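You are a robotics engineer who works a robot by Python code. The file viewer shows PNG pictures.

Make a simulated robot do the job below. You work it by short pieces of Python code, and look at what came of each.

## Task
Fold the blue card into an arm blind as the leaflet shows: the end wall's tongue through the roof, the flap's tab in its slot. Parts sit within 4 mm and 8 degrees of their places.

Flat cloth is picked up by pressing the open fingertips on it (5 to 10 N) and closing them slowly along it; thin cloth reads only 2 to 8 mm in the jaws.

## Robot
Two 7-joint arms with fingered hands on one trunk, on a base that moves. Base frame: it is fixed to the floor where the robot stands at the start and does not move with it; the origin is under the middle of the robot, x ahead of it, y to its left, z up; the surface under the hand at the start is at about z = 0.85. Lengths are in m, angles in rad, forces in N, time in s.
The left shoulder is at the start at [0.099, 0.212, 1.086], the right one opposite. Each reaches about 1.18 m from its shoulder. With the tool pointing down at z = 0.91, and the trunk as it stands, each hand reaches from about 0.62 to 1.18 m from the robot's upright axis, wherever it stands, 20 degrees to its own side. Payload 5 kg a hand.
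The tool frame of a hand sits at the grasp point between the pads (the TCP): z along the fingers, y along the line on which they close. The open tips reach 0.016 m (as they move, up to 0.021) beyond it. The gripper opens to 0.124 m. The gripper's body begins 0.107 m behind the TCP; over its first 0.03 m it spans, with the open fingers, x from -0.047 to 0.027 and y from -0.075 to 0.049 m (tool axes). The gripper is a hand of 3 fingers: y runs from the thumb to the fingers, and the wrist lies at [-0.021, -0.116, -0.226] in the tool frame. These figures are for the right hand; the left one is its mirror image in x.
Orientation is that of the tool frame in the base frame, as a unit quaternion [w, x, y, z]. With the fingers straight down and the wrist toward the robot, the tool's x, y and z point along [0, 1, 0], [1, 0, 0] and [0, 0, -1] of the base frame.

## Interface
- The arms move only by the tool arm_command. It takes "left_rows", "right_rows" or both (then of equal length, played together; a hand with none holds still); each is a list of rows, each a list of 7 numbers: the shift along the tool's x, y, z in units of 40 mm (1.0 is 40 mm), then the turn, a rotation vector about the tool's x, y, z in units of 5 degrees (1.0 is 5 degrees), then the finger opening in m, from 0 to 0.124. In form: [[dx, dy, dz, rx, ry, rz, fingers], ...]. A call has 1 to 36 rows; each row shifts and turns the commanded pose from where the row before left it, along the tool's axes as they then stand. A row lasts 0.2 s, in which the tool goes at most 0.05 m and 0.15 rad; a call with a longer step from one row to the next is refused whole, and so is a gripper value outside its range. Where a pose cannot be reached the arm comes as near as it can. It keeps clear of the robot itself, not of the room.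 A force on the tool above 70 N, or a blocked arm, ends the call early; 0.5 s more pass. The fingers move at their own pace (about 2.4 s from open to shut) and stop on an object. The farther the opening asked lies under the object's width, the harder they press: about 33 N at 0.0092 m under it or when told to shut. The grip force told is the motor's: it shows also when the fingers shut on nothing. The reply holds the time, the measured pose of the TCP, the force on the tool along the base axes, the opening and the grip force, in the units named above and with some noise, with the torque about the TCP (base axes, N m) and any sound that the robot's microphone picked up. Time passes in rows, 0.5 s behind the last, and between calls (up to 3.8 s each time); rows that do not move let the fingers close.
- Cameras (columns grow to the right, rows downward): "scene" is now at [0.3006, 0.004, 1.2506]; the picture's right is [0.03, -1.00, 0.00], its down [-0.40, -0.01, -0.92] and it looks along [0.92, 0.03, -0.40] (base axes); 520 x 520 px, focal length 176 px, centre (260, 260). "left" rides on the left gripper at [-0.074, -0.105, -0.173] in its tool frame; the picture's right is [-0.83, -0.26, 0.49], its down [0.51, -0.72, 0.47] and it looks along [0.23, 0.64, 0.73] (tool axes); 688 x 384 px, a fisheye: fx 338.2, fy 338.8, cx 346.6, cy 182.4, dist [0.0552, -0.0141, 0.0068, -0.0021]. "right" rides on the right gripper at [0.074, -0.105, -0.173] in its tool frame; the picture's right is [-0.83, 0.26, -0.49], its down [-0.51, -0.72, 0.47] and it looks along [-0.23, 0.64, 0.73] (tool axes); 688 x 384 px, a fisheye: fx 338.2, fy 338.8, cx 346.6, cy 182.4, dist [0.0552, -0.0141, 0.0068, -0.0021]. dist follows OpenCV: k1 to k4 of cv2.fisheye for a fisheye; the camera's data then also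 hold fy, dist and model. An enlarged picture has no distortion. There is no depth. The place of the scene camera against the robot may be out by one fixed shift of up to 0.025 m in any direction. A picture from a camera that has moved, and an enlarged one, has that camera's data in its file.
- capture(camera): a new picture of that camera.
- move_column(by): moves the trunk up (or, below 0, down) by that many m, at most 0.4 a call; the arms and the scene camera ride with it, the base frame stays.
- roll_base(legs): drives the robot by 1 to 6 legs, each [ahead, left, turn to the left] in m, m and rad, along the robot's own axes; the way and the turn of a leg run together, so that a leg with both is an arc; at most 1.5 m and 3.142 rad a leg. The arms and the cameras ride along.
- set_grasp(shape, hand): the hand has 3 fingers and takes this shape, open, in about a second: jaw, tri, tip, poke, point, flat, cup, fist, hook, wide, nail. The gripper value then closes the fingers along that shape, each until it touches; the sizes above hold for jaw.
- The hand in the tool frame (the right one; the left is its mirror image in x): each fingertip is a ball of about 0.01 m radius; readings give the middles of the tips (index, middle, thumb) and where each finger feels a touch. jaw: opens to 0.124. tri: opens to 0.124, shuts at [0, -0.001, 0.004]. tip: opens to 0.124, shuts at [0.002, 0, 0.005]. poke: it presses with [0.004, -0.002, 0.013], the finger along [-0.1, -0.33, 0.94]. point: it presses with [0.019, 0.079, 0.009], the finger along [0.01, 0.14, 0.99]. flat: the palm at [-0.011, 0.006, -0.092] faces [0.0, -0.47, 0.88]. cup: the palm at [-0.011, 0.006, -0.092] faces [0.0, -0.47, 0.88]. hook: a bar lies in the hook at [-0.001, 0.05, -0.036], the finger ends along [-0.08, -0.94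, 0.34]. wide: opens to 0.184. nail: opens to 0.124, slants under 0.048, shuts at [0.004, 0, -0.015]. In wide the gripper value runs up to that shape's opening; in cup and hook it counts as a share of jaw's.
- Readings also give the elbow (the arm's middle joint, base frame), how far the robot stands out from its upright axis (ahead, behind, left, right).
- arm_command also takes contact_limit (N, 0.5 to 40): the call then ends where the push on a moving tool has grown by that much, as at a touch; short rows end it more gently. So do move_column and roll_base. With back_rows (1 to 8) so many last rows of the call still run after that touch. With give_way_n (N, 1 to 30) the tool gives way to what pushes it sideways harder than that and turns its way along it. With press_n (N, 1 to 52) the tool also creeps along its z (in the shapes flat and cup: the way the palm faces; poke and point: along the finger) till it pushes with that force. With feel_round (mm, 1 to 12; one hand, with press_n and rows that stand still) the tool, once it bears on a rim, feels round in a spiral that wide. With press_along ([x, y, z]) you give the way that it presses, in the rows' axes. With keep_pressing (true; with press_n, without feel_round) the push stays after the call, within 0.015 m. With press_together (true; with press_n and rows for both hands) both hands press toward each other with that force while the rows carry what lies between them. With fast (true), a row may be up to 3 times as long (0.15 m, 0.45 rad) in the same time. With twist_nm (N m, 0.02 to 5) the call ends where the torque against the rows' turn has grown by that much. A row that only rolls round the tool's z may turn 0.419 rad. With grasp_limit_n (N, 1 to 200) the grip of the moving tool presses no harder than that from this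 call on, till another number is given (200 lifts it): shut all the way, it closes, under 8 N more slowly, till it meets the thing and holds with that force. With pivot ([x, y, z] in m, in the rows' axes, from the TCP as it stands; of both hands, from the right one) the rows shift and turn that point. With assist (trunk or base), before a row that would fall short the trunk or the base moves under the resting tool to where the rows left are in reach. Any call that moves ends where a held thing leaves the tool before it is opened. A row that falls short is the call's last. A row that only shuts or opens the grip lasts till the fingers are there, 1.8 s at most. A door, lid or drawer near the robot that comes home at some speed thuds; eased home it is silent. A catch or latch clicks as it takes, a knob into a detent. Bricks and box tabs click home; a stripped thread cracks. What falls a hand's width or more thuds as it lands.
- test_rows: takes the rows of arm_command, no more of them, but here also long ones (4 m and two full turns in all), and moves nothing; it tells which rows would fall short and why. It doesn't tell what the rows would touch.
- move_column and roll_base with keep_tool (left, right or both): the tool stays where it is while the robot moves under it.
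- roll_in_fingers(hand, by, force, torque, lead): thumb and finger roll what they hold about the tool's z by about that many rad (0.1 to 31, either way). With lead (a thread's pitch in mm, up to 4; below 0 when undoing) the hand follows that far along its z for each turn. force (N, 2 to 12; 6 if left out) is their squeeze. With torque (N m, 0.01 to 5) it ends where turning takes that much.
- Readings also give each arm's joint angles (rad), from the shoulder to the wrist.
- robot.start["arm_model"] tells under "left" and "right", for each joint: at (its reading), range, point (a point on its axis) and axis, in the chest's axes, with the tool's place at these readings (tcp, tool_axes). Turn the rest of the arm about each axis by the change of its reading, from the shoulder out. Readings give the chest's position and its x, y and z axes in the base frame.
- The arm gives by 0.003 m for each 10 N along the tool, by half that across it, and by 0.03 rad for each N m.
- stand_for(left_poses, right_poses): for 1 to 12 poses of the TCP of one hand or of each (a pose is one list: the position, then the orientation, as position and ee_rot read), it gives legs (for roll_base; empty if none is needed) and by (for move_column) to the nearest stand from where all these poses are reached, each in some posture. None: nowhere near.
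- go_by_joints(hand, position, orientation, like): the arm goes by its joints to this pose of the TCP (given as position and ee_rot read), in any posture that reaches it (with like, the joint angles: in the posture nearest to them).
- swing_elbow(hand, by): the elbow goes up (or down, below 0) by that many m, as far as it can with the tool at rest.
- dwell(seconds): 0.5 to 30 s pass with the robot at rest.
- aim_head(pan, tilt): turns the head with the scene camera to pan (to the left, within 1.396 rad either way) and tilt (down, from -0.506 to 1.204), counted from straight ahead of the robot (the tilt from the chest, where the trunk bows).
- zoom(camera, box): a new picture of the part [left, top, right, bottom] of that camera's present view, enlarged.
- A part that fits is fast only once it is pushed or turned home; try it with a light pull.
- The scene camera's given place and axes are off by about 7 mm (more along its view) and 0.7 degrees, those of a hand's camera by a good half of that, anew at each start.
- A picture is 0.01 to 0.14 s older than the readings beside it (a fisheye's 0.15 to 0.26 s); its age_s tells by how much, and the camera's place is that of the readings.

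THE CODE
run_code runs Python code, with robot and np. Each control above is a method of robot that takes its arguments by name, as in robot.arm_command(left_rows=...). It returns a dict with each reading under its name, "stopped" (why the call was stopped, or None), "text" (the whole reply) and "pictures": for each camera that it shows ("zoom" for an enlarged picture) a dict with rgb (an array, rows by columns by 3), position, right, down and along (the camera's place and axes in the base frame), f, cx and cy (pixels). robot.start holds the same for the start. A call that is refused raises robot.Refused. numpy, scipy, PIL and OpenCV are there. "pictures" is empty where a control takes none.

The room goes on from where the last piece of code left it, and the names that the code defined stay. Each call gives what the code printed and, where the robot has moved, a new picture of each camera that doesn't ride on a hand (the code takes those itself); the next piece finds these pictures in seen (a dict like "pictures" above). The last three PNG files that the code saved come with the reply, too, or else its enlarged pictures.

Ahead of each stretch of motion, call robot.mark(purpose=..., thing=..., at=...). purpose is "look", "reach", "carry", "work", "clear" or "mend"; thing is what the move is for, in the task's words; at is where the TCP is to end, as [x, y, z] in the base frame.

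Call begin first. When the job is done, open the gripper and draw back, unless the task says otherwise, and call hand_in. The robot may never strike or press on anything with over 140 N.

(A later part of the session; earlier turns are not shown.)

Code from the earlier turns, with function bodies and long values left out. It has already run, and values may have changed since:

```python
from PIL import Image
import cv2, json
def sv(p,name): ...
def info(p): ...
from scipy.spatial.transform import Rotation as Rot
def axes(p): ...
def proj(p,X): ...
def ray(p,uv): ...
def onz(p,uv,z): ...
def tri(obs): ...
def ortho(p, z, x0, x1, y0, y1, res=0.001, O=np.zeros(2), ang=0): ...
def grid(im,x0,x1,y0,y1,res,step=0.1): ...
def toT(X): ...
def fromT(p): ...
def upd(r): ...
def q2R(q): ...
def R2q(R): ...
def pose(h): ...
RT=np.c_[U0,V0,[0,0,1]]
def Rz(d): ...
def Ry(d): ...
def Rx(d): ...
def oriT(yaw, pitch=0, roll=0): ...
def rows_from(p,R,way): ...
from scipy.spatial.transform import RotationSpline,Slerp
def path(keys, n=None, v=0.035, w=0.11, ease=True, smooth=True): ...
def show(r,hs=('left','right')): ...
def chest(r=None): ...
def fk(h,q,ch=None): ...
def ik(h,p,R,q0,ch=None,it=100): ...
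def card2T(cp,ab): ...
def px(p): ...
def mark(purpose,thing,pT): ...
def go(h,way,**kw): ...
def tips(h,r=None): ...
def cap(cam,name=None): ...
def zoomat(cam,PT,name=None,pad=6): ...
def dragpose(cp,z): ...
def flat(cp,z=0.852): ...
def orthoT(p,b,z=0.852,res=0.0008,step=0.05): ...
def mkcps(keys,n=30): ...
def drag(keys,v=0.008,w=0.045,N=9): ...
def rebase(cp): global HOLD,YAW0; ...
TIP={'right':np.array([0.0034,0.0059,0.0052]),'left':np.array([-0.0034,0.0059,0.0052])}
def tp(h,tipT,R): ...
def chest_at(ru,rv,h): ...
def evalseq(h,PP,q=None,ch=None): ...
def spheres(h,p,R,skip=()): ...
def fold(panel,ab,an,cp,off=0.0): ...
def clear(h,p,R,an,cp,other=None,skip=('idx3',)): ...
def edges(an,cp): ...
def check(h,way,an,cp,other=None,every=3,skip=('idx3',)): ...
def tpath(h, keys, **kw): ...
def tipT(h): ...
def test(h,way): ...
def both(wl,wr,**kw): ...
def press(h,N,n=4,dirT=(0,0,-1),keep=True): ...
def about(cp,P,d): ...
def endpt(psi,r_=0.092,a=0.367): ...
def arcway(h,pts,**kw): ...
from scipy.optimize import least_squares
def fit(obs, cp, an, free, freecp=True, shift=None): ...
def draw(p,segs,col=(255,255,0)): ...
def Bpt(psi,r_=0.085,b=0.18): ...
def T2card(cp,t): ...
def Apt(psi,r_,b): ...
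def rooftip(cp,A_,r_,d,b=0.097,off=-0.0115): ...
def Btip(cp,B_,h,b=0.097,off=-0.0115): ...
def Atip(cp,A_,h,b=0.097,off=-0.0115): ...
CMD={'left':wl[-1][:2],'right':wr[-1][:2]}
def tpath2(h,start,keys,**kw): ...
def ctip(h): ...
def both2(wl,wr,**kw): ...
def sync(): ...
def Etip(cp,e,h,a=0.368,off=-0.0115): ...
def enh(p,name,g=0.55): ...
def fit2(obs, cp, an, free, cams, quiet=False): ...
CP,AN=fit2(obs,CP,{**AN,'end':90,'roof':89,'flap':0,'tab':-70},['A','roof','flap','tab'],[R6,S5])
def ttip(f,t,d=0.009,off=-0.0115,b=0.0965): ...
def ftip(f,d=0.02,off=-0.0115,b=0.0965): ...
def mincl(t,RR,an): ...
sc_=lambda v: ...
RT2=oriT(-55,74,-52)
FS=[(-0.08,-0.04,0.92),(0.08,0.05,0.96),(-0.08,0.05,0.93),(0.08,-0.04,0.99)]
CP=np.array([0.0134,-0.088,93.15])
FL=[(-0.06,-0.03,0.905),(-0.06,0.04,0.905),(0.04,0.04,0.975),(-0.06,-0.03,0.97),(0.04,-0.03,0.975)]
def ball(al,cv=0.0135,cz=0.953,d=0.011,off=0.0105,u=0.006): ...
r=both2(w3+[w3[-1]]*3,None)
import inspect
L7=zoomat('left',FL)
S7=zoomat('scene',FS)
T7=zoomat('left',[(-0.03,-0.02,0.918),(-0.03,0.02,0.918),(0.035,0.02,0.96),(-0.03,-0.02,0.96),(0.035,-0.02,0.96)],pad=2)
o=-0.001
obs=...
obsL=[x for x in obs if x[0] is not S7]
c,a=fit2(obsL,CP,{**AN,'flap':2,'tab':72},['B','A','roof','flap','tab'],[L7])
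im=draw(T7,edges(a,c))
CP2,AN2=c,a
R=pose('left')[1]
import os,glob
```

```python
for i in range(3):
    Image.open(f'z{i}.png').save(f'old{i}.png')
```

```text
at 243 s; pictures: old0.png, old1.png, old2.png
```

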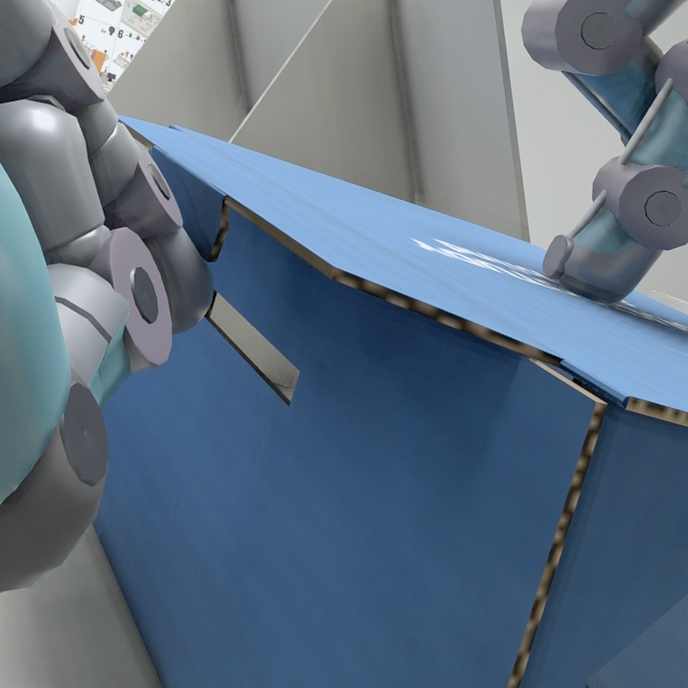

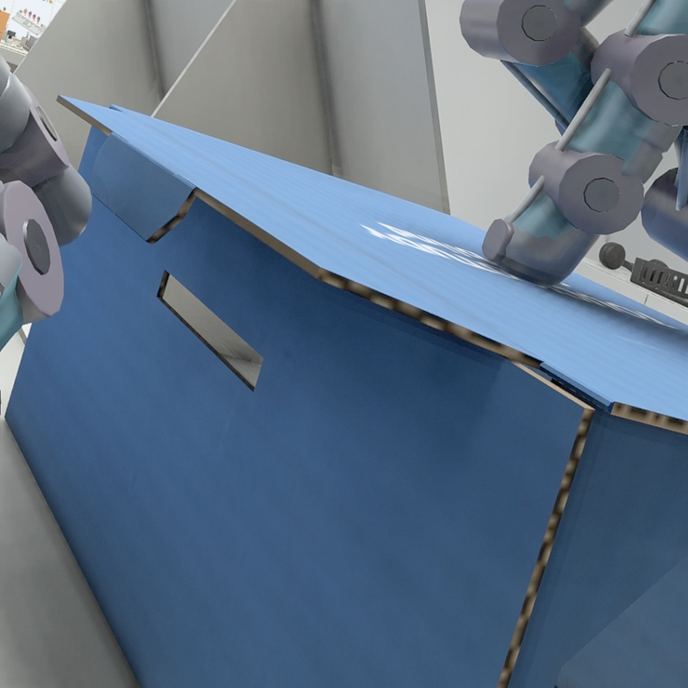

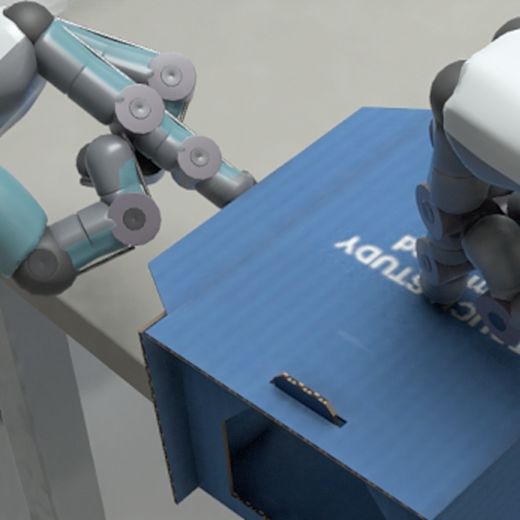

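```python
T8=zoomat('left',[(-0.02,0.012,0.938),(-0.02,0.022,0.958),(0.03,0.022,0.957),(0.03,0.022,0.938)],pad=2)
a_=np.asarray(T8['rgb']).astype(float)
g=np.clip((a_-a_.min())/(np.percentile(a_,70)-a_.min()),0,1)**0.7*255
Image.fromarray(g.astype(np.uint8)).save('T8.png')
ANc={**AN2,'flap':0,'tab':110}; CPc=CP2+np.array([0,-0.003,0])
for yaw,pit,roll in [(-55,74,-52),(-55,76,-75),(-50,76,-85),(-45,78,-85),(-55,80,-90),(-60,80,-80)]:
    R=oriT(yaw,pit,roll); A=RT.T@R
    p,_=tp('left',ball(130,d=0.009),R)
    fd=A@np.array([0.1,-0.33,0.94]); ext=A@np.array([0,0.94,0.33])
    print((yaw,pit,roll),'fd',fd.round(2),'ext',ext.round(2),'ext share 100/130',np.round([ext@[0,0.985,-0.17],ext@[0,0.77,-0.64]],2),'cam',toT(p+R@np.array([-0.074,-0.105,-0.173])).round(3),clear('left',p,R,ANc,CPc,pose('right')))
    w=tpath2('left',CMD['left'],[(ball(130,d=0.009),R)],v=0.02,w=0.11)
    try: print(robot.test_rows(left_rows=rows_from(*CMD['left'],w))['text'][:300])
    except Exception as e: print(e)
```

```text
(-55, 74, -52) fd [ 0.31 -0.79 -0.53] ext [0.88 0.03 0.47] ext share 100/130 [-0.05 -0.27] cam [-0.197  0.085  0.977] {'B': (34, 'idx2'), 'roof': (39, 'idx2'), 'flap': (9, 'idx2'), 'tab': (9, 'idx2')}
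every row is in reach
left fingertips at the last pose, as now bent (base frame): [[0.667, 0.152, 0.938], [0.681, 0.214, 0.938], [0.666, 0.205, 0.952]]
(-55, 76, -75) fd [ 0.26 -0.88 -0.4 ] ext [0.96 0.21 0.16] ext share 100/130 [0.18 0.06] cam [-0.186  0.08   1.02 ] {'B': (27, 'th1'), 'roof': (32, 'th1'), 'flap': (5, 'th1'), 'tab': (12, 'idx2'), 'end': (35, 'th1')}
every row is in reach
left fingertips at the last pose, as now bent (base frame): [[0.667, 0.152, 0.938], [0.674, 0.215, 0.935], [0.666, 0.205, 0.953]]
(-50, 76, -85) fd [ 0.32 -0.88 -0.35] ext [ 0.94  0.34 -0.  ] ext share 100/130 [0.34 0.26] cam [-0.181  0.064  1.04 ] {'B': (18, 'th1'), 'roof': (22, 'th1'), 'flap': (-5, 'th1'), 'tab': (13, 'idx2'), 'end': (26, 'th1')}
every row is in reach
left fingertips at the last pose, as now bent (base frame): [[0.667, 0.152, 0.939], [0.665, 0.215, 0.935], [0.662, 0.204, 0.954]]
(-45, 78, -85) fd [ 0.4  -0.86 -0.32] ext [0.9  0.42 0.01] ext share 100/130 [0.41 0.32] cam [-0.187  0.05   1.034] {'B': (12, 'th1'), 'roof': (16, 'th1'), 'flap': (-8, 'th1'), 'tab': (13, 'idx2'), 'end': (20, 'th1')}
every row is in reach
left fingertips at the last pose, as now bent (base frame): [[0.667, 0.152, 0.939], [0.66, 0.214, 0.933], [0.657, 0.204, 0.952]]
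(-55, 80, -90) fd [ 0.25 -0.93 -0.26] ext [ 0.96  0.27 -0.06] ext share 100/130 [0.28 0.25] cam [-0.175  0.088  1.038] {'B': (24, 'th1'), 'roof': (28, 'th1'), 'flap': (0, 'th1'), 'tab': (15, 'idx2'), 'end': (32, 'th1')}
every row is in reach
left fingertips at the last pose, as now bent (base frame): [[0.667, 0.152, 0.939], [0.669, 0.215, 0.931], [0.667, 0.205, 0.951]]
(-60, 80, -80) fd [ 0.18 -0.93 -0.32] ext [0.98 0.16 0.1 ] ext share 100/130 [0.14 0.05] cam [-0.178  0.101  1.019] {'B': (32, 'th1'), 'roof': (37, 'th1'), 'flap': (9, 'th1'), 'tab': (14, 'idx2'), 'end': (41, 'th1')}
every row is in reach
left fingertips at the last pose, as now bent (base frame): [[0.667, 0.152, 0.938], [0.678, 0.214, 0.931], [0.671, 0.205, 0.95]]
at 243 s; pictures: scene, T8.png
```

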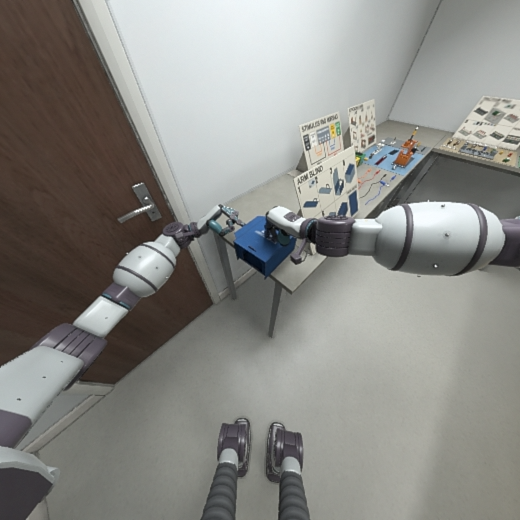

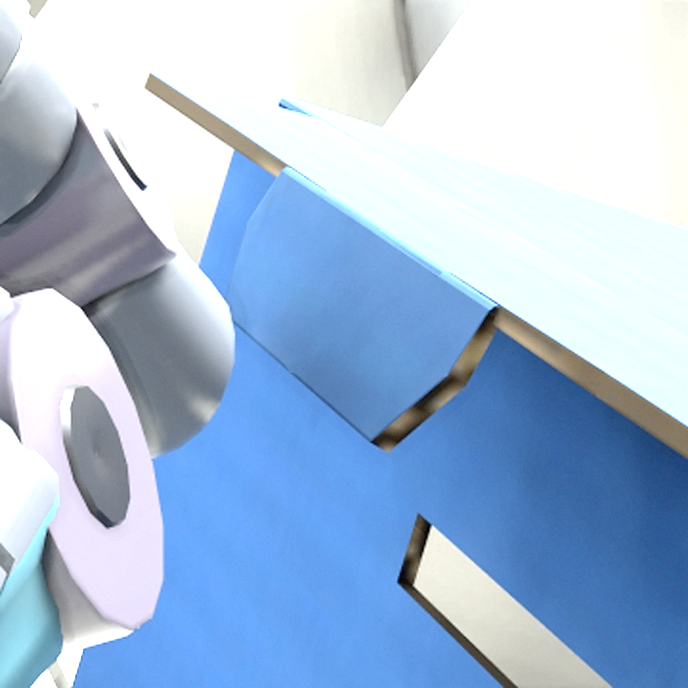

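```python
bd=fold('floor',(0.3,0.1),AN2,CP2)[0]-fold('floor',(0.3,0.0),AN2,CP2)[0]; bd/=np.linalg.norm(bd)
ad=np.array([bd[1],-bd[0],0]); ad*=np.sign(ad[1])
c0=fold('flap',(0,0.0965),AN2,CP2)[0]
def symm(p,n,f,p2=None,shift=np.array([0.0014,-0.0022,-0.0001])):
    p2=p2 or p
    def res(x):
        out=[]
        for q,uv,s in((p,n,1),(p2,f,-1)):
            X=fromT(c0+ad*x[0]+np.array([0,0,x[1]])+bd*s*x[2])+shift
            o,d=ray(q,uv); out+=list(((X-o)-d*((X-o)@d))*1000)
        return out
    s=least_squares(res,[0.02,0,0.02]); return s.x*1000,np.abs(s.fun).max()
for nm,n,f in [('root',(489,311),(283,172)),('bend',(449,374),(247,222)),('tip',(370,441),(229,306))]:
    print(nm,symm(T8,n,f))
print('flap edge top',symm(T7,(452,318),(150,74),T8))
print('flap edge bot',symm(T7,(445,337),(145,88),T8))
print('slot top',symm(T7,(343,491),(157,322))); print('slot bot',symm(T7,(325,553),(140,373)))
print('roof corners',symm(L7,(612,403),(281,99),T8))
print('B top',symm(L7,(583,407),(235,140),T8))
```

```text
root (array([29.4477,  1.0562, 22.8823]), np.float64(0.0033040899162402326))
bend (array([31.0258, -4.4036, 23.1912]), np.float64(0.03823163651878528))
tip (array([ 32.4062, -11.7807,  17.6942]), np.float64(0.32582187544438757))
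flap edge top (array([29.0185,  1.8437, 67.0915]), np.float64(0.12898581128654302))
flap edge bot (array([29.0227,  0.2239, 67.0668]), np.float64(0.1375128246261792))
slot top (array([  3.107 , -26.6754,  24.6275]), np.float64(0.01293810391949507))
slot bot (array([  2.7957, -33.5173,  24.7758]), np.float64(0.13809305348588818))
roof corners (array([ 1.0167,  1.1226, 96.4177]), np.float64(0.10589336147483544))
B top (array([ 4.8397, -2.9977, 95.3643]), np.float64(2.4457060339832526))
at 243 s; pictures: none, as the robot has not moved
```

```python
out=[]
ANc={**AN2,'flap':-2,'tab':120}
for yaw in(-65,-60,-55,-50,-45):
  for pit in(74,80,86,92):
    for roll in(-60,-70,-80,-90,-100):
        R=oriT(yaw,pit,roll); A=RT.T@R
        p,_=tp('left',ball(122,d=0.009,u=0.004),R)
        ext=A@np.array([0,0.94,0.33])
        c=clear('left',p,R,ANc,CPc,pose('right'))
        m=min([v[0] for v in c.values()]+[45])
        out.append((round(float(ext@[0,0.85,-0.53]),2),m,yaw,pit,roll,round(np.degrees(Rot.from_matrix(RT2.T@R).magnitude())),toT(p+R@np.array([-0.074,-0.105,-0.173])).round(3).tolist(),min(c.items(),key=lambda x:x[1][0])))
for x in sorted([x for x in out if x[1]>=6],reverse=True)[:14]: print(x)
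```

```text
(0.32, 6, -60, 74, -100, 47, [-0.15, 0.098, 1.072], ('flap', (6, 'th1')))
(0.29, 6, -60, 80, -100, 47, [-0.156, 0.109, 1.056], ('flap', (6, 'th1')))
(0.27, 6, -45, 92, -80, 36, [-0.205, 0.061, 0.983], ('flap', (6, 'th2')))
(0.26, 8, -60, 86, -100, 49, [-0.162, 0.119, 1.039], ('flap', (8, 'th1')))
(0.25, 11, -65, 74, -100, 46, [-0.142, 0.111, 1.072], ('flap', (11, 'th1')))
(0.23, 10, -60, 92, -100, 51, [-0.167, 0.127, 1.02], ('flap', (10, 'th1')))
(0.22, 12, -65, 80, -100, 47, [-0.148, 0.123, 1.056], ('flap', (12, 'th1')))
(0.22, 8, -55, 92, -90, 42, [-0.186, 0.104, 1.003], ('flap', (8, 'th1')))
(0.21, 6, -50, 86, -80, 32, [-0.197, 0.075, 1.002], ('flap', (6, 'th1')))
(0.21, 6, -60, 74, -90, 37, [-0.164, 0.095, 1.055], ('flap', (6, 'th1')))
(0.2, 10, -50, 92, -80, 34, [-0.201, 0.079, 0.983], ('flap', (10, 'th2')))
(0.19, 13, -65, 86, -100, 49, [-0.152, 0.133, 1.039], ('flap', (13, 'th1')))
(0.19, 8, -60, 80, -90, 38, [-0.17, 0.105, 1.039], ('flap', (8, 'th1')))
(0.17, 10, -60, 86, -90, 39, [-0.174, 0.113, 1.021], ('flap', (10, 'th1')))
at 243 s; pictures: none, as the robot has not moved
```

```python
def circ(p,Cb,rad,im,col=(255,0,0)):
    o=np.array(p['position']); d=Cb-o; d/=np.linalg.norm(d); e1=np.cross(d,[0,0,1]); e1/=np.linalg.norm(e1); e2=np.cross(d,e1)
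    t=np.linspace(0,2*np.pi,60); uv=proj(p,Cb+rad*(np.cos(t)[:,None]*e1+np.sin(t)[:,None]*e2))
    cv2.polylines(im,[uv.astype(np.int32)],True,col,1,cv2.LINE_AA); return im
im=np.ascontiguousarray(g.astype(np.uint8))
circ(T8,tips('left')[0],0.01,im); Image.fromarray(im).save('d.png')
im=np.ascontiguousarray(np.asarray(L7['rgb']).astype(np.uint8))
circ(L7,tips('right')[0],0.01,im); circ(L7,tips('left')[0],0.01,im); Image.fromarray(im).save('d2.png')
print(np.linalg.norm(tips('left')[0]-np.array(T8['position'])),T8['f'])
print('crease as the camera sees it',toT(fromT(c0+ad*0.0287+[0,0,0.0005])+np.array([0.0014,-0.0022,-0.0001])))
```

```text
0.21646545447759688 2566.5
crease as the camera sees it [0.0078 0.0169 0.9538]
at 243 s; pictures: d.png, d2.png
```

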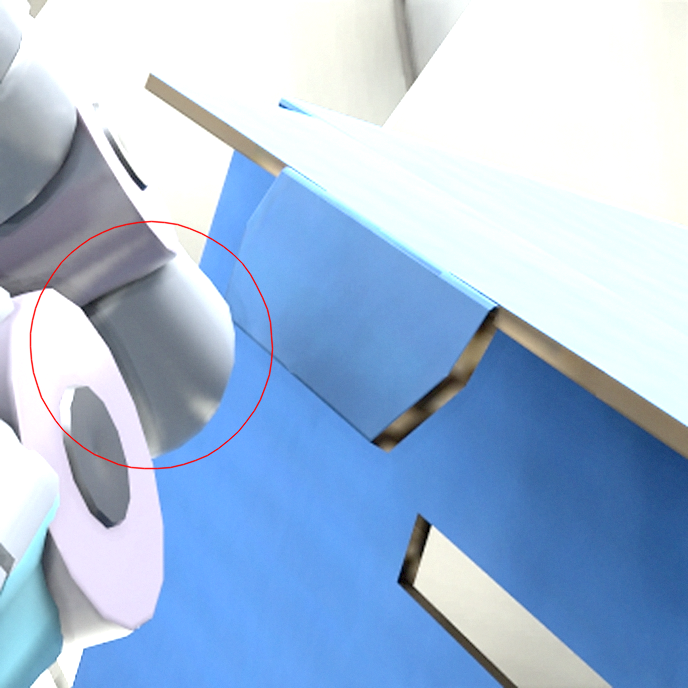

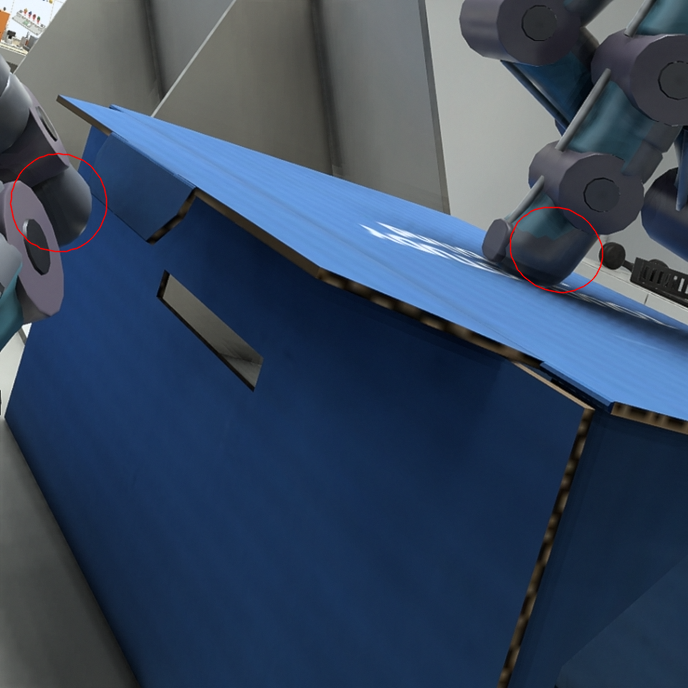

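```python
RT3=oriT(-50,88,-80)
Rm=Slerp([0,1],Rot.from_matrix([RT2,RT3]))([0.75]).as_matrix()[0]
keys=[(np.array([0.005,0.0285,0.9425]),Rm),(np.array([0.004,0.0235,0.9425]),RT3),(np.array([0.004,0.019,0.9418]),RT3)]
w=tpath2('left',CMD['left'],keys,v=0.004,w=0.10)
print(len(w)); check('left',w,{**AN2,'flap':-2,'tab':100},CPc,other=pose('right'),every=2)
print(robot.test_rows(left_rows=rows_from(*CMD['left'],w))['text'][:200])
mark('work',"the flap's tab",keys[-1][0])
r=both2(w+[w[-1]]*3,None)
TZ=[(-0.03,-0.02,0.918),(-0.03,0.03,0.918),(0.035,0.03,0.962),(-0.03,-0.02,0.962),(0.035,-0.02,0.962)]
T9=zoomat('left',TZ,pad=2); enh(T9,'T9.png',0.6)
print(r['left_fingertips'],r.get('left_touch'))
```

```text
9
0 [0.006 0.033 0.942] {'flap': (27, 'th2'), 'tab': (27, 'idx2')}
2 [0.006 0.032 0.942] {'flap': (25, 'th2'), 'tab': (28, 'idx2')}
4 [0.005 0.029 0.942] {'B': (38, 'th1'), 'flap': (19, 'th1'), 'tab': (26, 'idx2')}
6 [0.004 0.024 0.942] {'B': (28, 'th1'), 'roof': (34, 'th1'), 'flap': (10, 'th1'), 'tab': (22, 'idx2'), 'end': (35, 'th1')}
8 [0.004 0.019 0.942] {'B': (23, 'th1'), 'roof': (30, 'th1'), 'flap': (7, 'th1'), 'tab': (17, 'idx2'), 'end': (30, 'th1')}
every row is in reach
left fingertips at the last pose, as now bent (base frame): [[0.668, 0.156, 0.941], [0.667, 0.217, 0.925], [0.663, 0.21, 0.945]]
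t 245.9 stopped: None
left T [0.0009 0.0227 0.9374] F_T [-0.0753 -0.0658  0.    ] gap 0.0 elbowT [-0.6455 -0.017   0.923 ] q [0.668, 0.663, -0.45, 1.625, 2.402, -0.525, -0.26]
right T [ 0.0116 -0.0968  0.9666] F_T [ 0.6484 -0.8942  3.5   ] gap 0.0001 elbowT [ 0.1533 -0.7053  1.2181] q [1.803, 0.831, -1.792, 2.15, 0.154, -0.632, 1.335]
  | left_mean force: [0.6, 0.94, 0.06]
  | left_touch: [[-0.0076, -0.0019, 0.0108], -, -]
  | right_mean force: [0.06, -0.32, 4.6]
  | right_touch: [[0.0045, 0.0003, 0.011], -, -]
  | left joints allow a turn about the tool's z of: [2.618, -3.491]
  | stops so far: 1
left meas-cmd [0.0003 0.0009 0.0006] tip [0.0049 0.0205 0.9413] [-0.1666  1.1027  0.06  ]
right meas-cmd [ 0.0002 -0.0011  0.0019] tip [ 0.0083 -0.0909  0.9637] [ 0.2557 -0.2015  4.6   ]
[[-0.0037, 0.0023, 0.0041], [0.0136, -0.0047, -0.0562], [-0.0074, -0.0039, -0.0496]] [[-0.0076, -0.0019, 0.0108], None, None]
at 246 s; pictures: scene, T9.png
```

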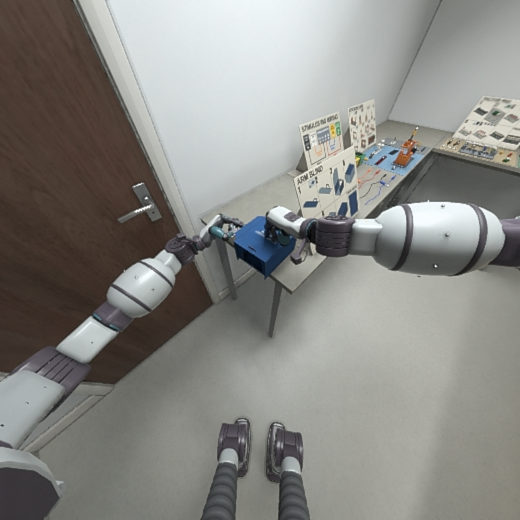

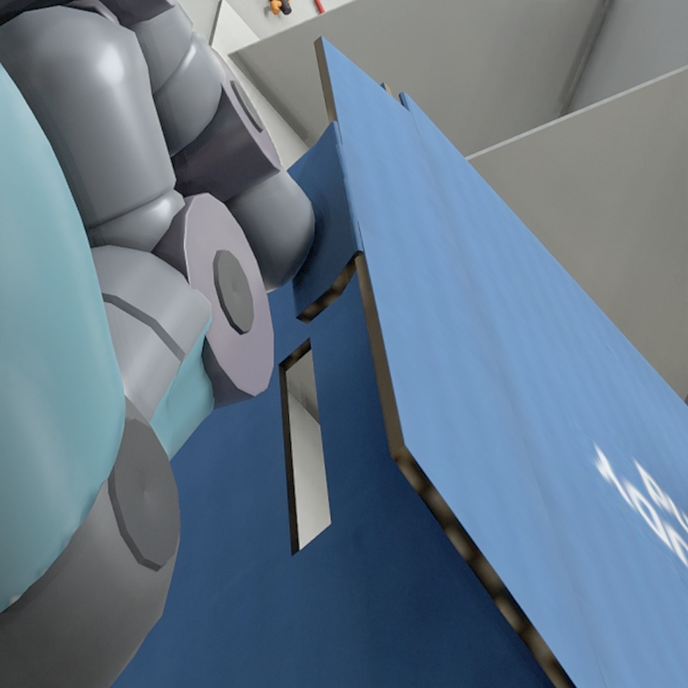

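```python
def one(p,n,hw,shift=np.array([0.0014,-0.0022,-0.0001])):
    o,d=ray(p,n); o=toT(o-shift); d=RT.T@d
    t=(hw/1000-(o-c0)@bd)/(d@bd); X=o+t*d-c0; return np.array([X@ad,X[2]])*1000
def tabang(p,rn,rf,bn,tn,fn=None,ff=None):
    rt,e=symm(p,rn,rf); k=rt[2]/22.88
    b_=one(p,bn,23.19*k); t_=one(p,tn,17.69*k)
    print('root',rt.round(1),'bend',b_.round(1),'tip',t_.round(1),'abs angle by bend/tip',np.degrees(np.arctan2(rt[1]-b_[1],b_[0]-rt[0])).round(1),np.degrees(np.arctan2(rt[1]-t_[1],t_[0]-rt[0])).round(1))
tabang(T9,(357,253),(334,122),(334,289),(297,318))
print('flap top',symm(T9,(406,447),(322,36)))
print('slot top',symm(T9,(330,523),(310,337)),'bot',symm(T9,(292,555),(280,364)))
print('roof corner far',one(T9,(404,93),-96.4),'B top far',one(T9,(383,84),-96.4))
T10=zoomat('left',[(-0.02,0.008,0.938),(-0.02,0.022,0.960),(0.03,0.022,0.957),(0.03,0.022,0.938)],pad=2); enh(T10,'T10.png',0.5)
```

```text
root [27.2 -2.  23.3] bend [25.5 -7.3] tip [ 23.2 -15.2] abs angle by bend/tip 107.6 107.0
flap top (array([26.761 , -1.0721, 67.5166]), np.float64(0.2627519616139745))
slot top (array([  0.9142, -29.0694,  24.792 ]), np.float64(0.0775748420871053)) bot (array([  0.5285, -35.9128,  24.7192]), np.float64(0.04079129298617534))
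roof corner far [-1.5885 -1.1851] B top far [ 2.7702 -3.197 ]
at 246 s; pictures: T10.png
```

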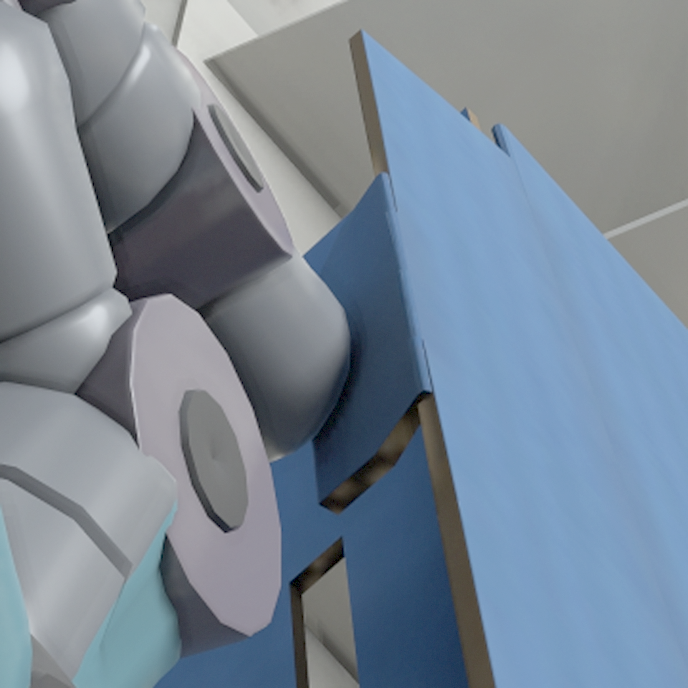

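```python
k=np.array([0.004,0.0154,0.9415])
w=tpath2('left',CMD['left'],[(k,RT3)],n=3)
mark('work',"the flap's tab",k)
r=both2(w+[w[-1]]*3,None)
T11=zoomat('left',[(-0.02,0.006,0.936),(-0.02,0.022,0.960),(0.03,0.022,0.957),(0.03,0.022,0.936)],pad=2); enh(T11,'T11.png',0.5)
print(r['left_fingertips'],r.get('left_touch'))
```

```text
t 247.7 stopped: None
left T [0.0003 0.0188 0.9359] F_T [-0.0277  0.6397 -0.6   ] gap 0.0 elbowT [-0.6484 -0.0212  0.9192] q [0.663, 0.663, -0.452, 1.632, 2.398, -0.518, -0.258]
right T [ 0.0117 -0.0967  0.9666] F_T [ 0.3004 -0.7999  4.1   ] gap 0.0001 elbowT [ 0.1533 -0.7053  1.2181] q [1.803, 0.831, -1.792, 2.15, 0.154, -0.63, 1.333]
  | left_mean force: [1.18, 0.71, -0.12]
  | left_touch: [[-0.0105, -0.0039, 0.0087], -, -]
  | right_mean force: [-0.53, -0.39, 4.38]
  | right_touch: [[0.0046, 0.0003, 0.0102], -, -]
  | left joints allow a turn about the tool's z of: [2.618, -3.491]
  | stops so far: 1
left meas-cmd [-0.0004  0.0005 -0.0006] tip [0.0013 0.0154 0.94  ] [ 0.4216  1.311  -0.12  ]
right meas-cmd [ 0.0003 -0.001   0.0019] tip [ 0.0084 -0.0908  0.9637] [-0.1426 -0.6424  4.38  ]
[[-0.0044, -0.0006, 0.0032], [0.0136, -0.0047, -0.0562], [-0.0092, -0.0046, -0.0501]] [[-0.0105, -0.0039, 0.0087], None, None]
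at 248 s; pictures: scene, T11.png
```

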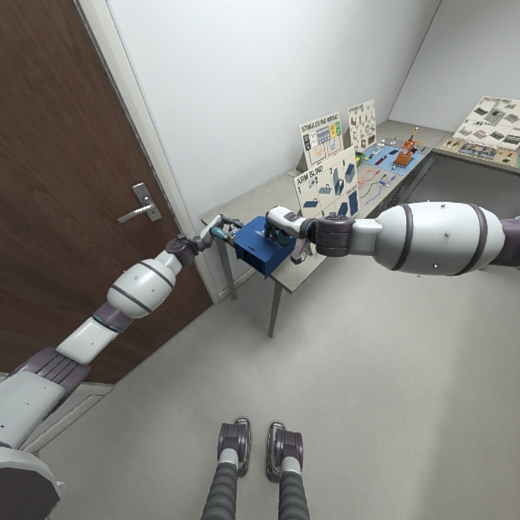

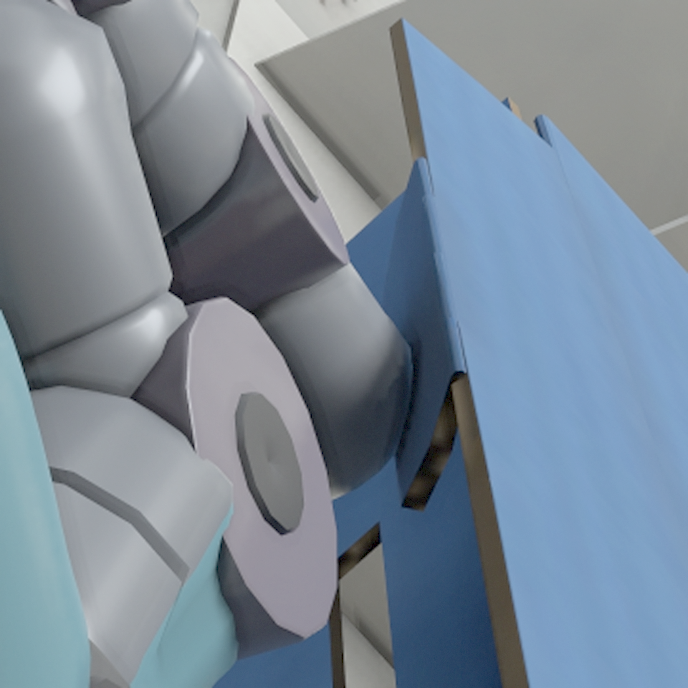

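```python
tabang(T11,(454,375),(416,162),(438,425),(402,504))
tabang(T10,(420,395),(380,175),(381,444),(319,503))
print('flap far corner',one(T11,(402,19),-67.4),one(T10,(362,30),-67.4),'roof far',one(T11,(541,115),-96.4),one(T10,(499,125),-96.4))
```

```text
root [25.9 -0.6 23.4] bend [23.7 -4. ] tip [ 18.2 -11.9] abs angle by bend/tip 123.4 124.5
root [27.3 -2.1 23.3] bend [26.3 -6.8] tip [ 23.3 -15.2] abs angle by bend/tip 102.0 106.9
flap far corner [25.7615  0.4643] [26.9784 -1.3877] roof far [-2.5052  0.7772] [-1.3729 -1.2819]
at 248 s; pictures: none, as the robot has not moved
```

```python
def fb(f,d=0.019,off=0.0108,u=0.006,hv=-0.0147,hz=0.953):
    a=np.radians(f); return np.array([u,hv+d*np.cos(a)+off*np.sin(a),hz-d*np.sin(a)+off*np.cos(a)])
CPc=CP2+np.array([0,-0.0037,0]); print(fold('flap',(0,0.0965),AN2,CPc))
out=[]
for yaw in(-60,-55,-50,-45,-40):
  for pit in(74,80,86,92):
    for roll in(-50,-60,-70,-80):
        R=oriT(yaw,pit,roll); A=RT.T@R; ext=A@np.array([0,0.94,0.33]); m=(99,)
        for f in(0,45,90):
            p,_=tp('left',fb(f),R)
            c=clear('left',p,R,{**AN2,'flap':f,'tab':92,'B':86 if f<60 else 90},CPc,pose('right'))
            m=min([m]+[(v[0],k,v[1],f) for k,v in c.items()])
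        p,_=tp('left',fb(62),R)
        out.append((round(float(min(ext[1],ext[2])),2),m,yaw,pit,roll,round(np.degrees(Rot.from_matrix(RT3.T@R).magnitude())),toT(p+R@np.array([-0.074,-0.105,-0.173])).round(3).tolist(),ext.round(2).tolist()))
for x in sorted([x for x in out if x[1][0]>=5],reverse=True)[:16]: print(x)
```

```text
[[ 0.0065 -0.0148  0.9534]]
(-0.01, (5, 'flap', 'th2', 0), -60, 80, -50, 34, [-0.192, 0.094, 0.957], [0.84, -0.01, 0.54])
(-0.06, (6, 'flap', 'th1', 0), -60, 74, -50, 36, [-0.191, 0.092, 0.975], [0.87, -0.06, 0.49])
at 248 s; pictures: none, as the robot has not moved
```

```python
for f in (0,30,62,90):
    out=[]
    for yaw in(-65,-60,-55,-50,-45):
      for pit in(62,68,74,80,86,92):
        for roll in(-45,-55,-65,-75):
            R=oriT(yaw,pit,roll); A=RT.T@R; ext=A@np.array([0,0.94,0.33])
            p,_=tp('left',fb(f,d=0.021),R)
            c=clear('left',p,R,{**AN2,'flap':f,'tab':92,'B':86 if f<60 else 90},CPc,pose('right'))
            m=min([(99,)]+[(v[0],k,v[1]) for k,v in c.items()])
            nrm_=np.array([0,np.sin(np.radians(f)),np.cos(np.radians(f))])
            out.append((round(float(ext@nrm_),2),m,yaw,pit,roll,round(np.degrees(Rot.from_matrix(RT3.T@R).magnitude())),toT(p+R@np.array([-0.074,-0.105,-0.173])).round(3).tolist()))
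    print(f)
    for x in sorted([x for x in out if x[1][0]>=7 and x[0]>0.15],key=lambda x:x[5])[:8]: print('  ',x)
```

```text
0
   (0.33, (7, 'flap', 'th1'), -65, 80, -65, 24, [-0.18, 0.109, 1.012])
   (0.29, (8, 'flap', 'th1'), -65, 74, -65, 27, [-0.178, 0.103, 1.03])
   (0.55, (8, 'flap', 'th2'), -65, 92, -55, 29, [-0.184, 0.113, 0.953])
   (0.51, (9, 'flap', 'th2'), -65, 86, -55, 30, [-0.184, 0.113, 0.972])
   (0.24, (10, 'flap', 'th1'), -65, 68, -65, 31, [-0.175, 0.096, 1.046])
   (0.47, (10, 'flap', 'th2'), -65, 80, -55, 31, [-0.183, 0.112, 0.99])
   (0.2, (8, 'flap', 'th1'), -60, 62, -65, 33, [-0.177, 0.072, 1.063])
   (0.43, (11, 'flap', 'th1'), -65, 74, -55, 34, [-0.182, 0.108, 1.008])
30
   (0.23, (7, 'flap', 'th1'), -60, 80, -75, 14, [-0.183, 0.094, 1.021])
   (0.23, (11, 'flap', 'th1'), -65, 86, -75, 16, [-0.177, 0.116, 1.003])
   (0.27, (9, 'flap', 'th1'), -65, 92, -75, 16, [-0.179, 0.12, 0.985])
   (0.18, (13, 'flap', 'th1'), -65, 80, -75, 18, [-0.174, 0.11, 1.021])
   (0.18, (10, 'flap', 'th1'), -60, 74, -75, 18, [-0.178, 0.087, 1.038])
   (0.38, (7, 'flap', 'th1'), -60, 86, -65, 19, [-0.191, 0.098, 0.982])
   (0.33, (8, 'flap', 'th1'), -60, 80, -65, 20, [-0.189, 0.094, 1.0])
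   (0.19, (9, 'flap', 'th1'), -55, 68, -75, 21, [-0.179, 0.062, 1.055])
62
   (0.31, (7, 'flap', 'th1'), -55, 86, -75, 8, [-0.193, 0.078, 0.991])
   (0.28, (9, 'flap', 'th1'), -55, 80, -75, 11, [-0.189, 0.073, 1.009])
   (0.24, (13, 'flap', 'th1'), -60, 86, -75, 12, [-0.186, 0.095, 0.991])
   (0.27, (11, 'flap', 'th1'), -60, 92, -75, 12, [-0.188, 0.099, 0.972])
   (0.21, (14, 'flap', 'th1'), -60, 80, -75, 14, [-0.183, 0.09, 1.009])
   (0.16, (18, 'flap', 'th1'), -65, 86, -75, 16, [-0.177, 0.111, 0.991])
   (0.2, (17, 'flap', 'th1'), -65, 92, -75, 16, [-0.179, 0.115, 0.972])
   (0.25, (11, 'flap', 'th1'), -55, 74, -75, 16, [-0.185, 0.066, 1.026])
90
   (0.24, (12, 'flap', 'th1'), -55, 86, -75, 8, [-0.193, 0.069, 0.983])
   (0.26, (12, 'B', 'th1'), -55, 92, -75, 8, [-0.195, 0.073, 0.965])
   (0.22, (12, 'flap', 'th1'), -55, 80, -75, 11, [-0.189, 0.064, 1.001])
   (0.18, (17, 'flap', 'th1'), -60, 92, -75, 12, [-0.188, 0.09, 0.965])
   (0.27, (9, 'flap', 'th1'), -50, 86, -65, 15, [-0.203, 0.05, 0.962])
   (0.21, (12, 'flap', 'th1'), -55, 74, -75, 16, [-0.185, 0.057, 1.018])
   (0.2, (15, 'flap', 'th1'), -55, 86, -65, 16, [-0.198, 0.068, 0.962])
   (0.23, (14, 'B', 'th1'), -55, 92, -65, 16, [-0.199, 0.07, 0.943])
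at 248 s; pictures: none, as the robot has not moved
```

```python
RF0=oriT(-65,82,-58); RF1=oriT(-60,86,-62); RF2=oriT(-55,88,-62); RF3=oriT(-52,88,-64)
r=robot.dwell(seconds=2.2); show(r)
Rm=Slerp([0,1],Rot.from_matrix([RT3,RF0]))([0.25,0.7]).as_matrix()
keys=[(np.array([0.004,0.026,0.9425]),Rm[0]),(np.array([0.005,0.032,0.952]),Rm[1])]
w=tpath2('left',CMD['left'],keys,v=0.006,w=0.09)
print(len(w)); check('left',w,{**AN2,'flap':0,'tab':92},CPc,other=pose('right'),every=2)
mark('reach','the flap',keys[-1][0])
r=both2(w,None)
T12=zoomat('left',[(-0.02,0.004,0.932),(-0.02,0.022,0.960),(0.03,0.022,0.957),(0.03,0.022,0.936)],pad=2); enh(T12,'T12.png',0.5)
```

```text
t 249.9 stopped: None
left T [0.0003 0.0188 0.9359] F_T [-0.8838  0.5557 -0.8   ] gap 0.0 elbowT [-0.6484 -0.0212  0.9192] q [0.663, 0.661, -0.452, 1.632, 2.398, -0.518, -0.258]
right T [ 0.012  -0.0965  0.9667] F_T [ 0.5263 -0.6025  4.9   ] gap 0.0001 elbowT [ 0.1533 -0.7053  1.2181] q [1.803, 0.831, -1.792, 2.15, 0.154, -0.63, 1.333]
  | left_mean force: [-0.05, 0.89, -0.01]
  | left_touch: [[-0.0097, -0.0029, 0.0092], -, -]
  | right_mean force: [-0.53, -0.42, 4.18]
  | right_touch: [[0.0041, 0.0002, 0.0106], -, -]
  | stops so far: 1
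6
0 [0.004 0.018 0.942] {'B': (25, 'th1'), 'roof': (31, 'th1'), 'flap': (8, 'th1'), 'tab': (17, 'idx2'), 'end': (32, 'th1')}
2 [0.004 0.027 0.943] {'B': (39, 'th1'), 'flap': (20, 'th1'), 'tab': (25, 'idx2')}
4 [0.005 0.032 0.95 ] {'flap': (28, 'th1'), 'tab': (29, 'idx2')}
5 [0.005 0.032 0.952] {'flap': (30, 'th1'), 'tab': (30, 'idx2')}
t 251.5 stopped: None
left T [0.0032 0.0363 0.9465] F_T [0.0286 0.4233 1.2   ] gap 0.0 elbowT [-0.5807 -0.0175  0.9149] q [0.782, 0.559, -0.377, 1.403, 2.414, -0.927, -0.522]
right T [ 0.0117 -0.0968  0.9666] F_T [-0.979  -0.8553  4.6   ] gap 0.0001 elbowT [ 0.1533 -0.7053  1.2181] q [1.803, 0.831, -1.792, 2.15, 0.154, -0.632, 1.333]
  | right_touch: [[0.0038, 0.0, 0.0116], -, -]
  | left joints allow a turn about the tool's z of: [1.396, -3.491]
  | stops so far: 1
left meas-cmd [-0.0001 -0.0001 -0.0008] tip [0.0055 0.0329 0.9512] 
right meas-cmd [ 0.0004 -0.0011  0.0019] tip [ 0.0091 -0.0904  0.9643]
at 252 s; pictures: scene, T12.png
```

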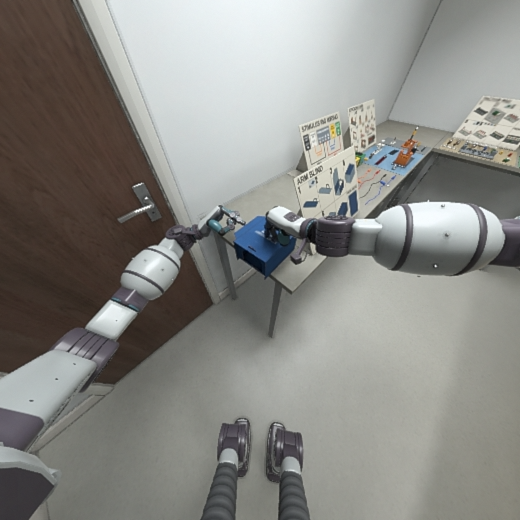

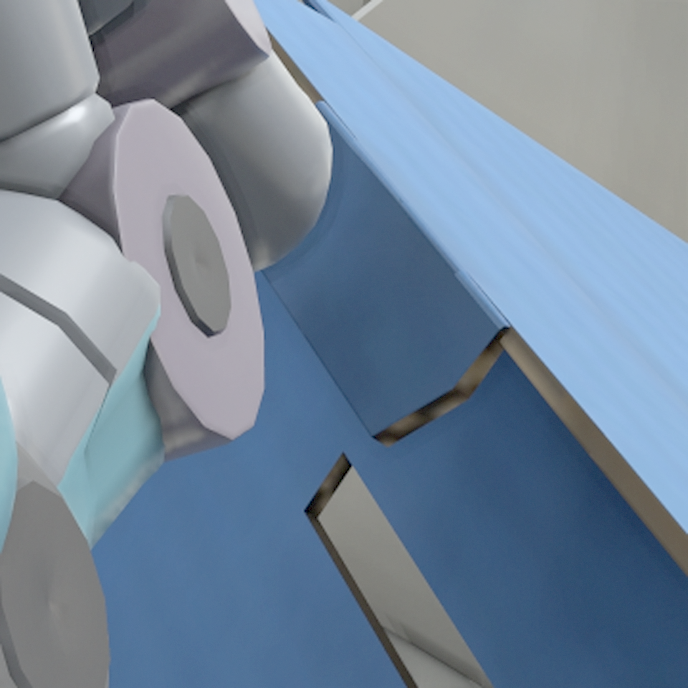

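```python
tabang(T12,(502,329),(318,102),(455,387),(372,436))
T13=zoomat('left',[(-0.02,0.004,0.932),(-0.02,0.022,0.960),(0.03,0.022,0.957),(0.03,0.022,0.936)],pad=2); enh(T13,'T13.png',0.5)
L8=zoomat('left',FL); enh(L8,'L8.png',0.6)
```

```text
root [27.6 -0.4 23. ] bend [28.3 -6.4] tip [ 28.1 -14.3] abs angle by bend/tip 83.3 87.7
at 252 s; pictures: T13.png, L8.png
```

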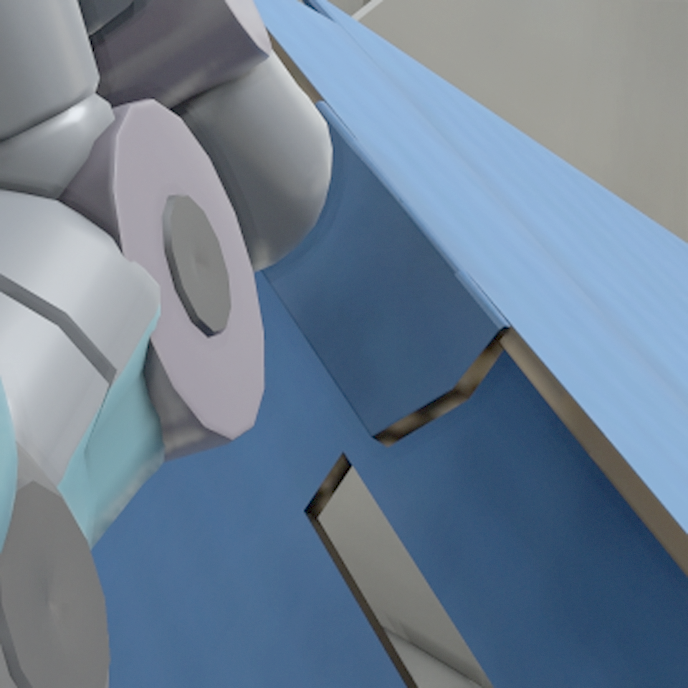

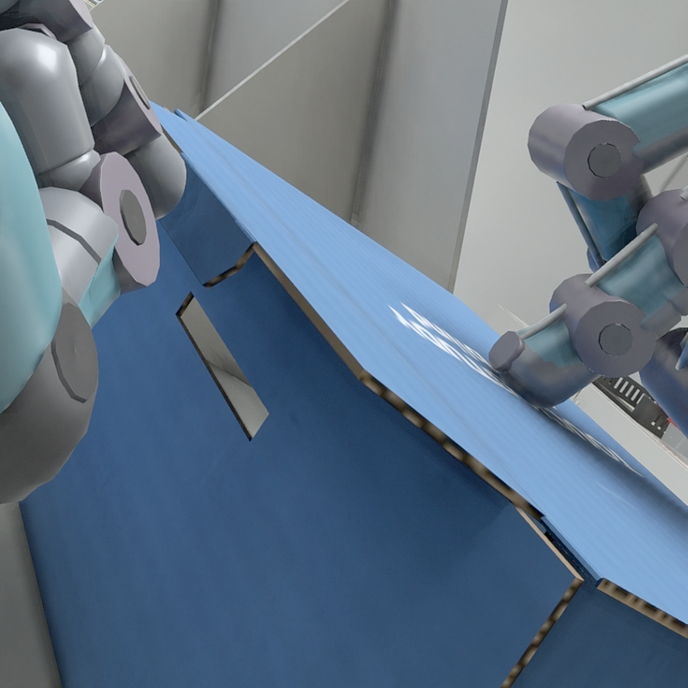

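```python
print('slot',symm(L8,(268,413),(190,292)),symm(L8,(251,441),(177,314)),'roof',symm(L8,(600,579),(177,108)))
keys=[(np.array([0.006,0.025,0.9665]),RF0),(np.array([0.006,0.013,0.9685]),RF0),(fb(3,d=0.021),RF0),(fb(18,d=0.021),RF0),(fb(32,d=0.021),RF1),(fb(45,d=0.021),Slerp([0,1],Rot.from_matrix([RF1,RF2]))([0.5]).as_matrix()[0]),(fb(56,d=0.021),RF2)]
w=tpath2('left',CMD['left'],keys,v=0.005,w=0.06)
def fof(wp):
    t=toT(wp[0]+wp[1]@TIP['left']); dv,dz=t[1]+0.0147,t[2]-0.953; rr=np.hypot(dv,dz)
    return max(0,np.degrees(np.arctan2(-dz,dv)+np.arcsin(0.0108/rr))) if rr<0.03 else 0
ans=[{**AN2,'flap':fof(x),'tab':90} for x in w]
print(len(w),[round(a_['flap']) for a_ in ans]); check('left',w,ans,CPc,other=pose('right'),every=2)
print(robot.test_rows(left_rows=rows_from(*CMD['left'],w))['text'][:100])
```

```text
slot (array([  1.8909, -28.3116,  24.4534]), np.float64(0.1391735302582256)) (array([  1.2546, -34.8834,  24.5296]), np.float64(0.2790448436521681)) roof (array([-1.0618, -0.2953, 95.7764]), np.float64(1.4524949957450233))
15 [0, 0, 0, 0, 0, 0, 0, 0, 9, 20, 25, 31, 41, 51, 56]
0 [0.005 0.032 0.955] {'flap': (30, 'th1'), 'tab': (30, 'idx2'), 'wall': (44, 'wrist')}
2 [0.006 0.028 0.964] {'flap': (28, 'th1'), 'tab': (30, 'idx2'), 'handle': (38, 'wrist'), 'wall': (35, 'wrist')}
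4 [0.006 0.021 0.968] {'flap': (24, 'th1'), 'tab': (27, 'idx2'), 'handle': (34, 'wrist'), 'wall': (35, 'wrist')}
6 [0.006 0.012 0.968] {'B': (39, 'th1'), 'roof': (43, 'th1'), 'flap': (14, 'th1'), 'tab': (20, 'idx2'), 'handle': (40, 'wrist'), 'wall': (44, 'wrist')}
8 [0.006 0.007 0.96 ] {'B': (33, 'idx2'), 'roof': (37, 'idx2'), 'flap': (10, 'th1'), 'tab': (16, 'idx2')}
10 [0.006 0.009 0.954] {'B': (32, 'idx2'), 'roof': (36, 'idx2'), 'flap': (10, 'th1'), 'tab': (18, 'idx2'), 'end': (43, 'th1')}
12 [0.006 0.008 0.947] {'B': (27, 'th1'), 'roof': (34, 'th2'), 'flap': (8, 'th1'), 'tab': (21, 'idx2'), 'end': (35, 'th1')}
14 [0.006 0.006 0.942] {'B': (21, 'th1'), 'roof': (31, 'th2'), 'flap': (8, 'th1'), 'tab': (23, 'idx2'), 'end': (29, 'th1')}
every row is in reach
left fingertips at the last pose, as now bent (base frame): [[0.662, 0.145, 0.
at 252 s; pictures: scene
```

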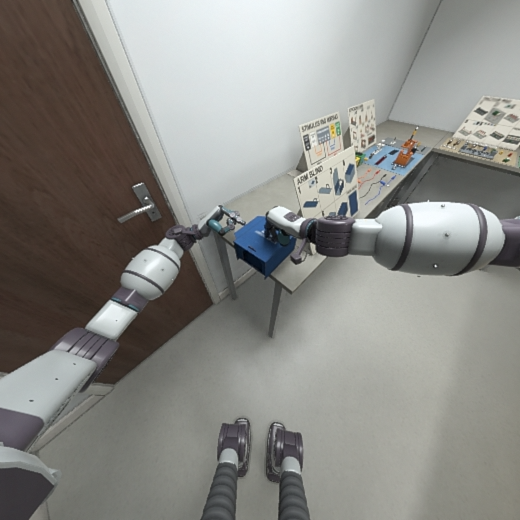

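```python
D=0.0198
keys=[(np.array([0.006,0.025,0.9665]),RF0),(np.array([0.006,0.012,0.9685]),RF0),(fb(3,d=D),RF0),(fb(18,d=D),RF0),(fb(32,d=D),RF1),(fb(45,d=D),Slerp([0,1],Rot.from_matrix([RF1,RF2]))([0.5]).as_matrix()[0]),(fb(56,d=D),RF2)]
w=tpath2('left',CMD['left'],keys,v=0.005,w=0.06)
mark('work','the flap',keys[-1][0])
r=both2(w+[w[-1]]*2,None,contact_limit=10)
print(r['left_fingertips'])
TZ2=[(-0.07,-0.025,0.912),(-0.07,0.012,0.912),(0.035,0.012,0.96),(-0.09,-0.025,0.962),(0.035,-0.02,0.962)]
T14=zoomat('left',TZ2,pad=2); enh(T14,'T14.png',0.5)
S8=zoomat('scene',FS); enh(S8,'S8.png',0.6)
```

```text
t 255.2 stopped: None
left T [0.0032 0.0101 0.9386] F_T [-1.0154  0.7064  3.3   ] gap 0.0 elbowT [-0.5942 -0.0574  0.883 ] q [0.675, 0.496, -0.311, 1.482, 2.428, -0.836, -0.602]
right T [ 0.0115 -0.097   0.9667] F_T [-0.1792 -0.5549  3.4   ] gap 0.0001 elbowT [ 0.1572 -0.7039  1.221 ] q [1.803, 0.833, -1.791, 2.15, 0.155, -0.632, 1.332]
  | left_mean force: [0.83, 0.16, 3.59]
  | left_touch: [[-0.001, -0.004, 0.0082], -, -]
  | right_mean force: [-0.5, -0.23, 3.64]
  | right_touch: [[0.0043, -0.0003, 0.0112], -, -]
  | left joints allow a turn about the tool's z of: [2.269, -3.84]
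  | stops so far: 1
left meas-cmd [-0.001   0.0007  0.0009] tip [0.0042 0.0055 0.9423] [0.5198 0.6666 3.59  ]
right meas-cmd [ 0.0002 -0.0013  0.002 ] tip [ 0.0084 -0.0908  0.9642] [-0.2252 -0.5022  3.64  ]
[[-0.0042, 0.0002, 0.0042], [0.0136, -0.0047, -0.0562], [-0.0075, -0.005, -0.0496]]
at 255 s; pictures: scene, T14.png, S8.png
```

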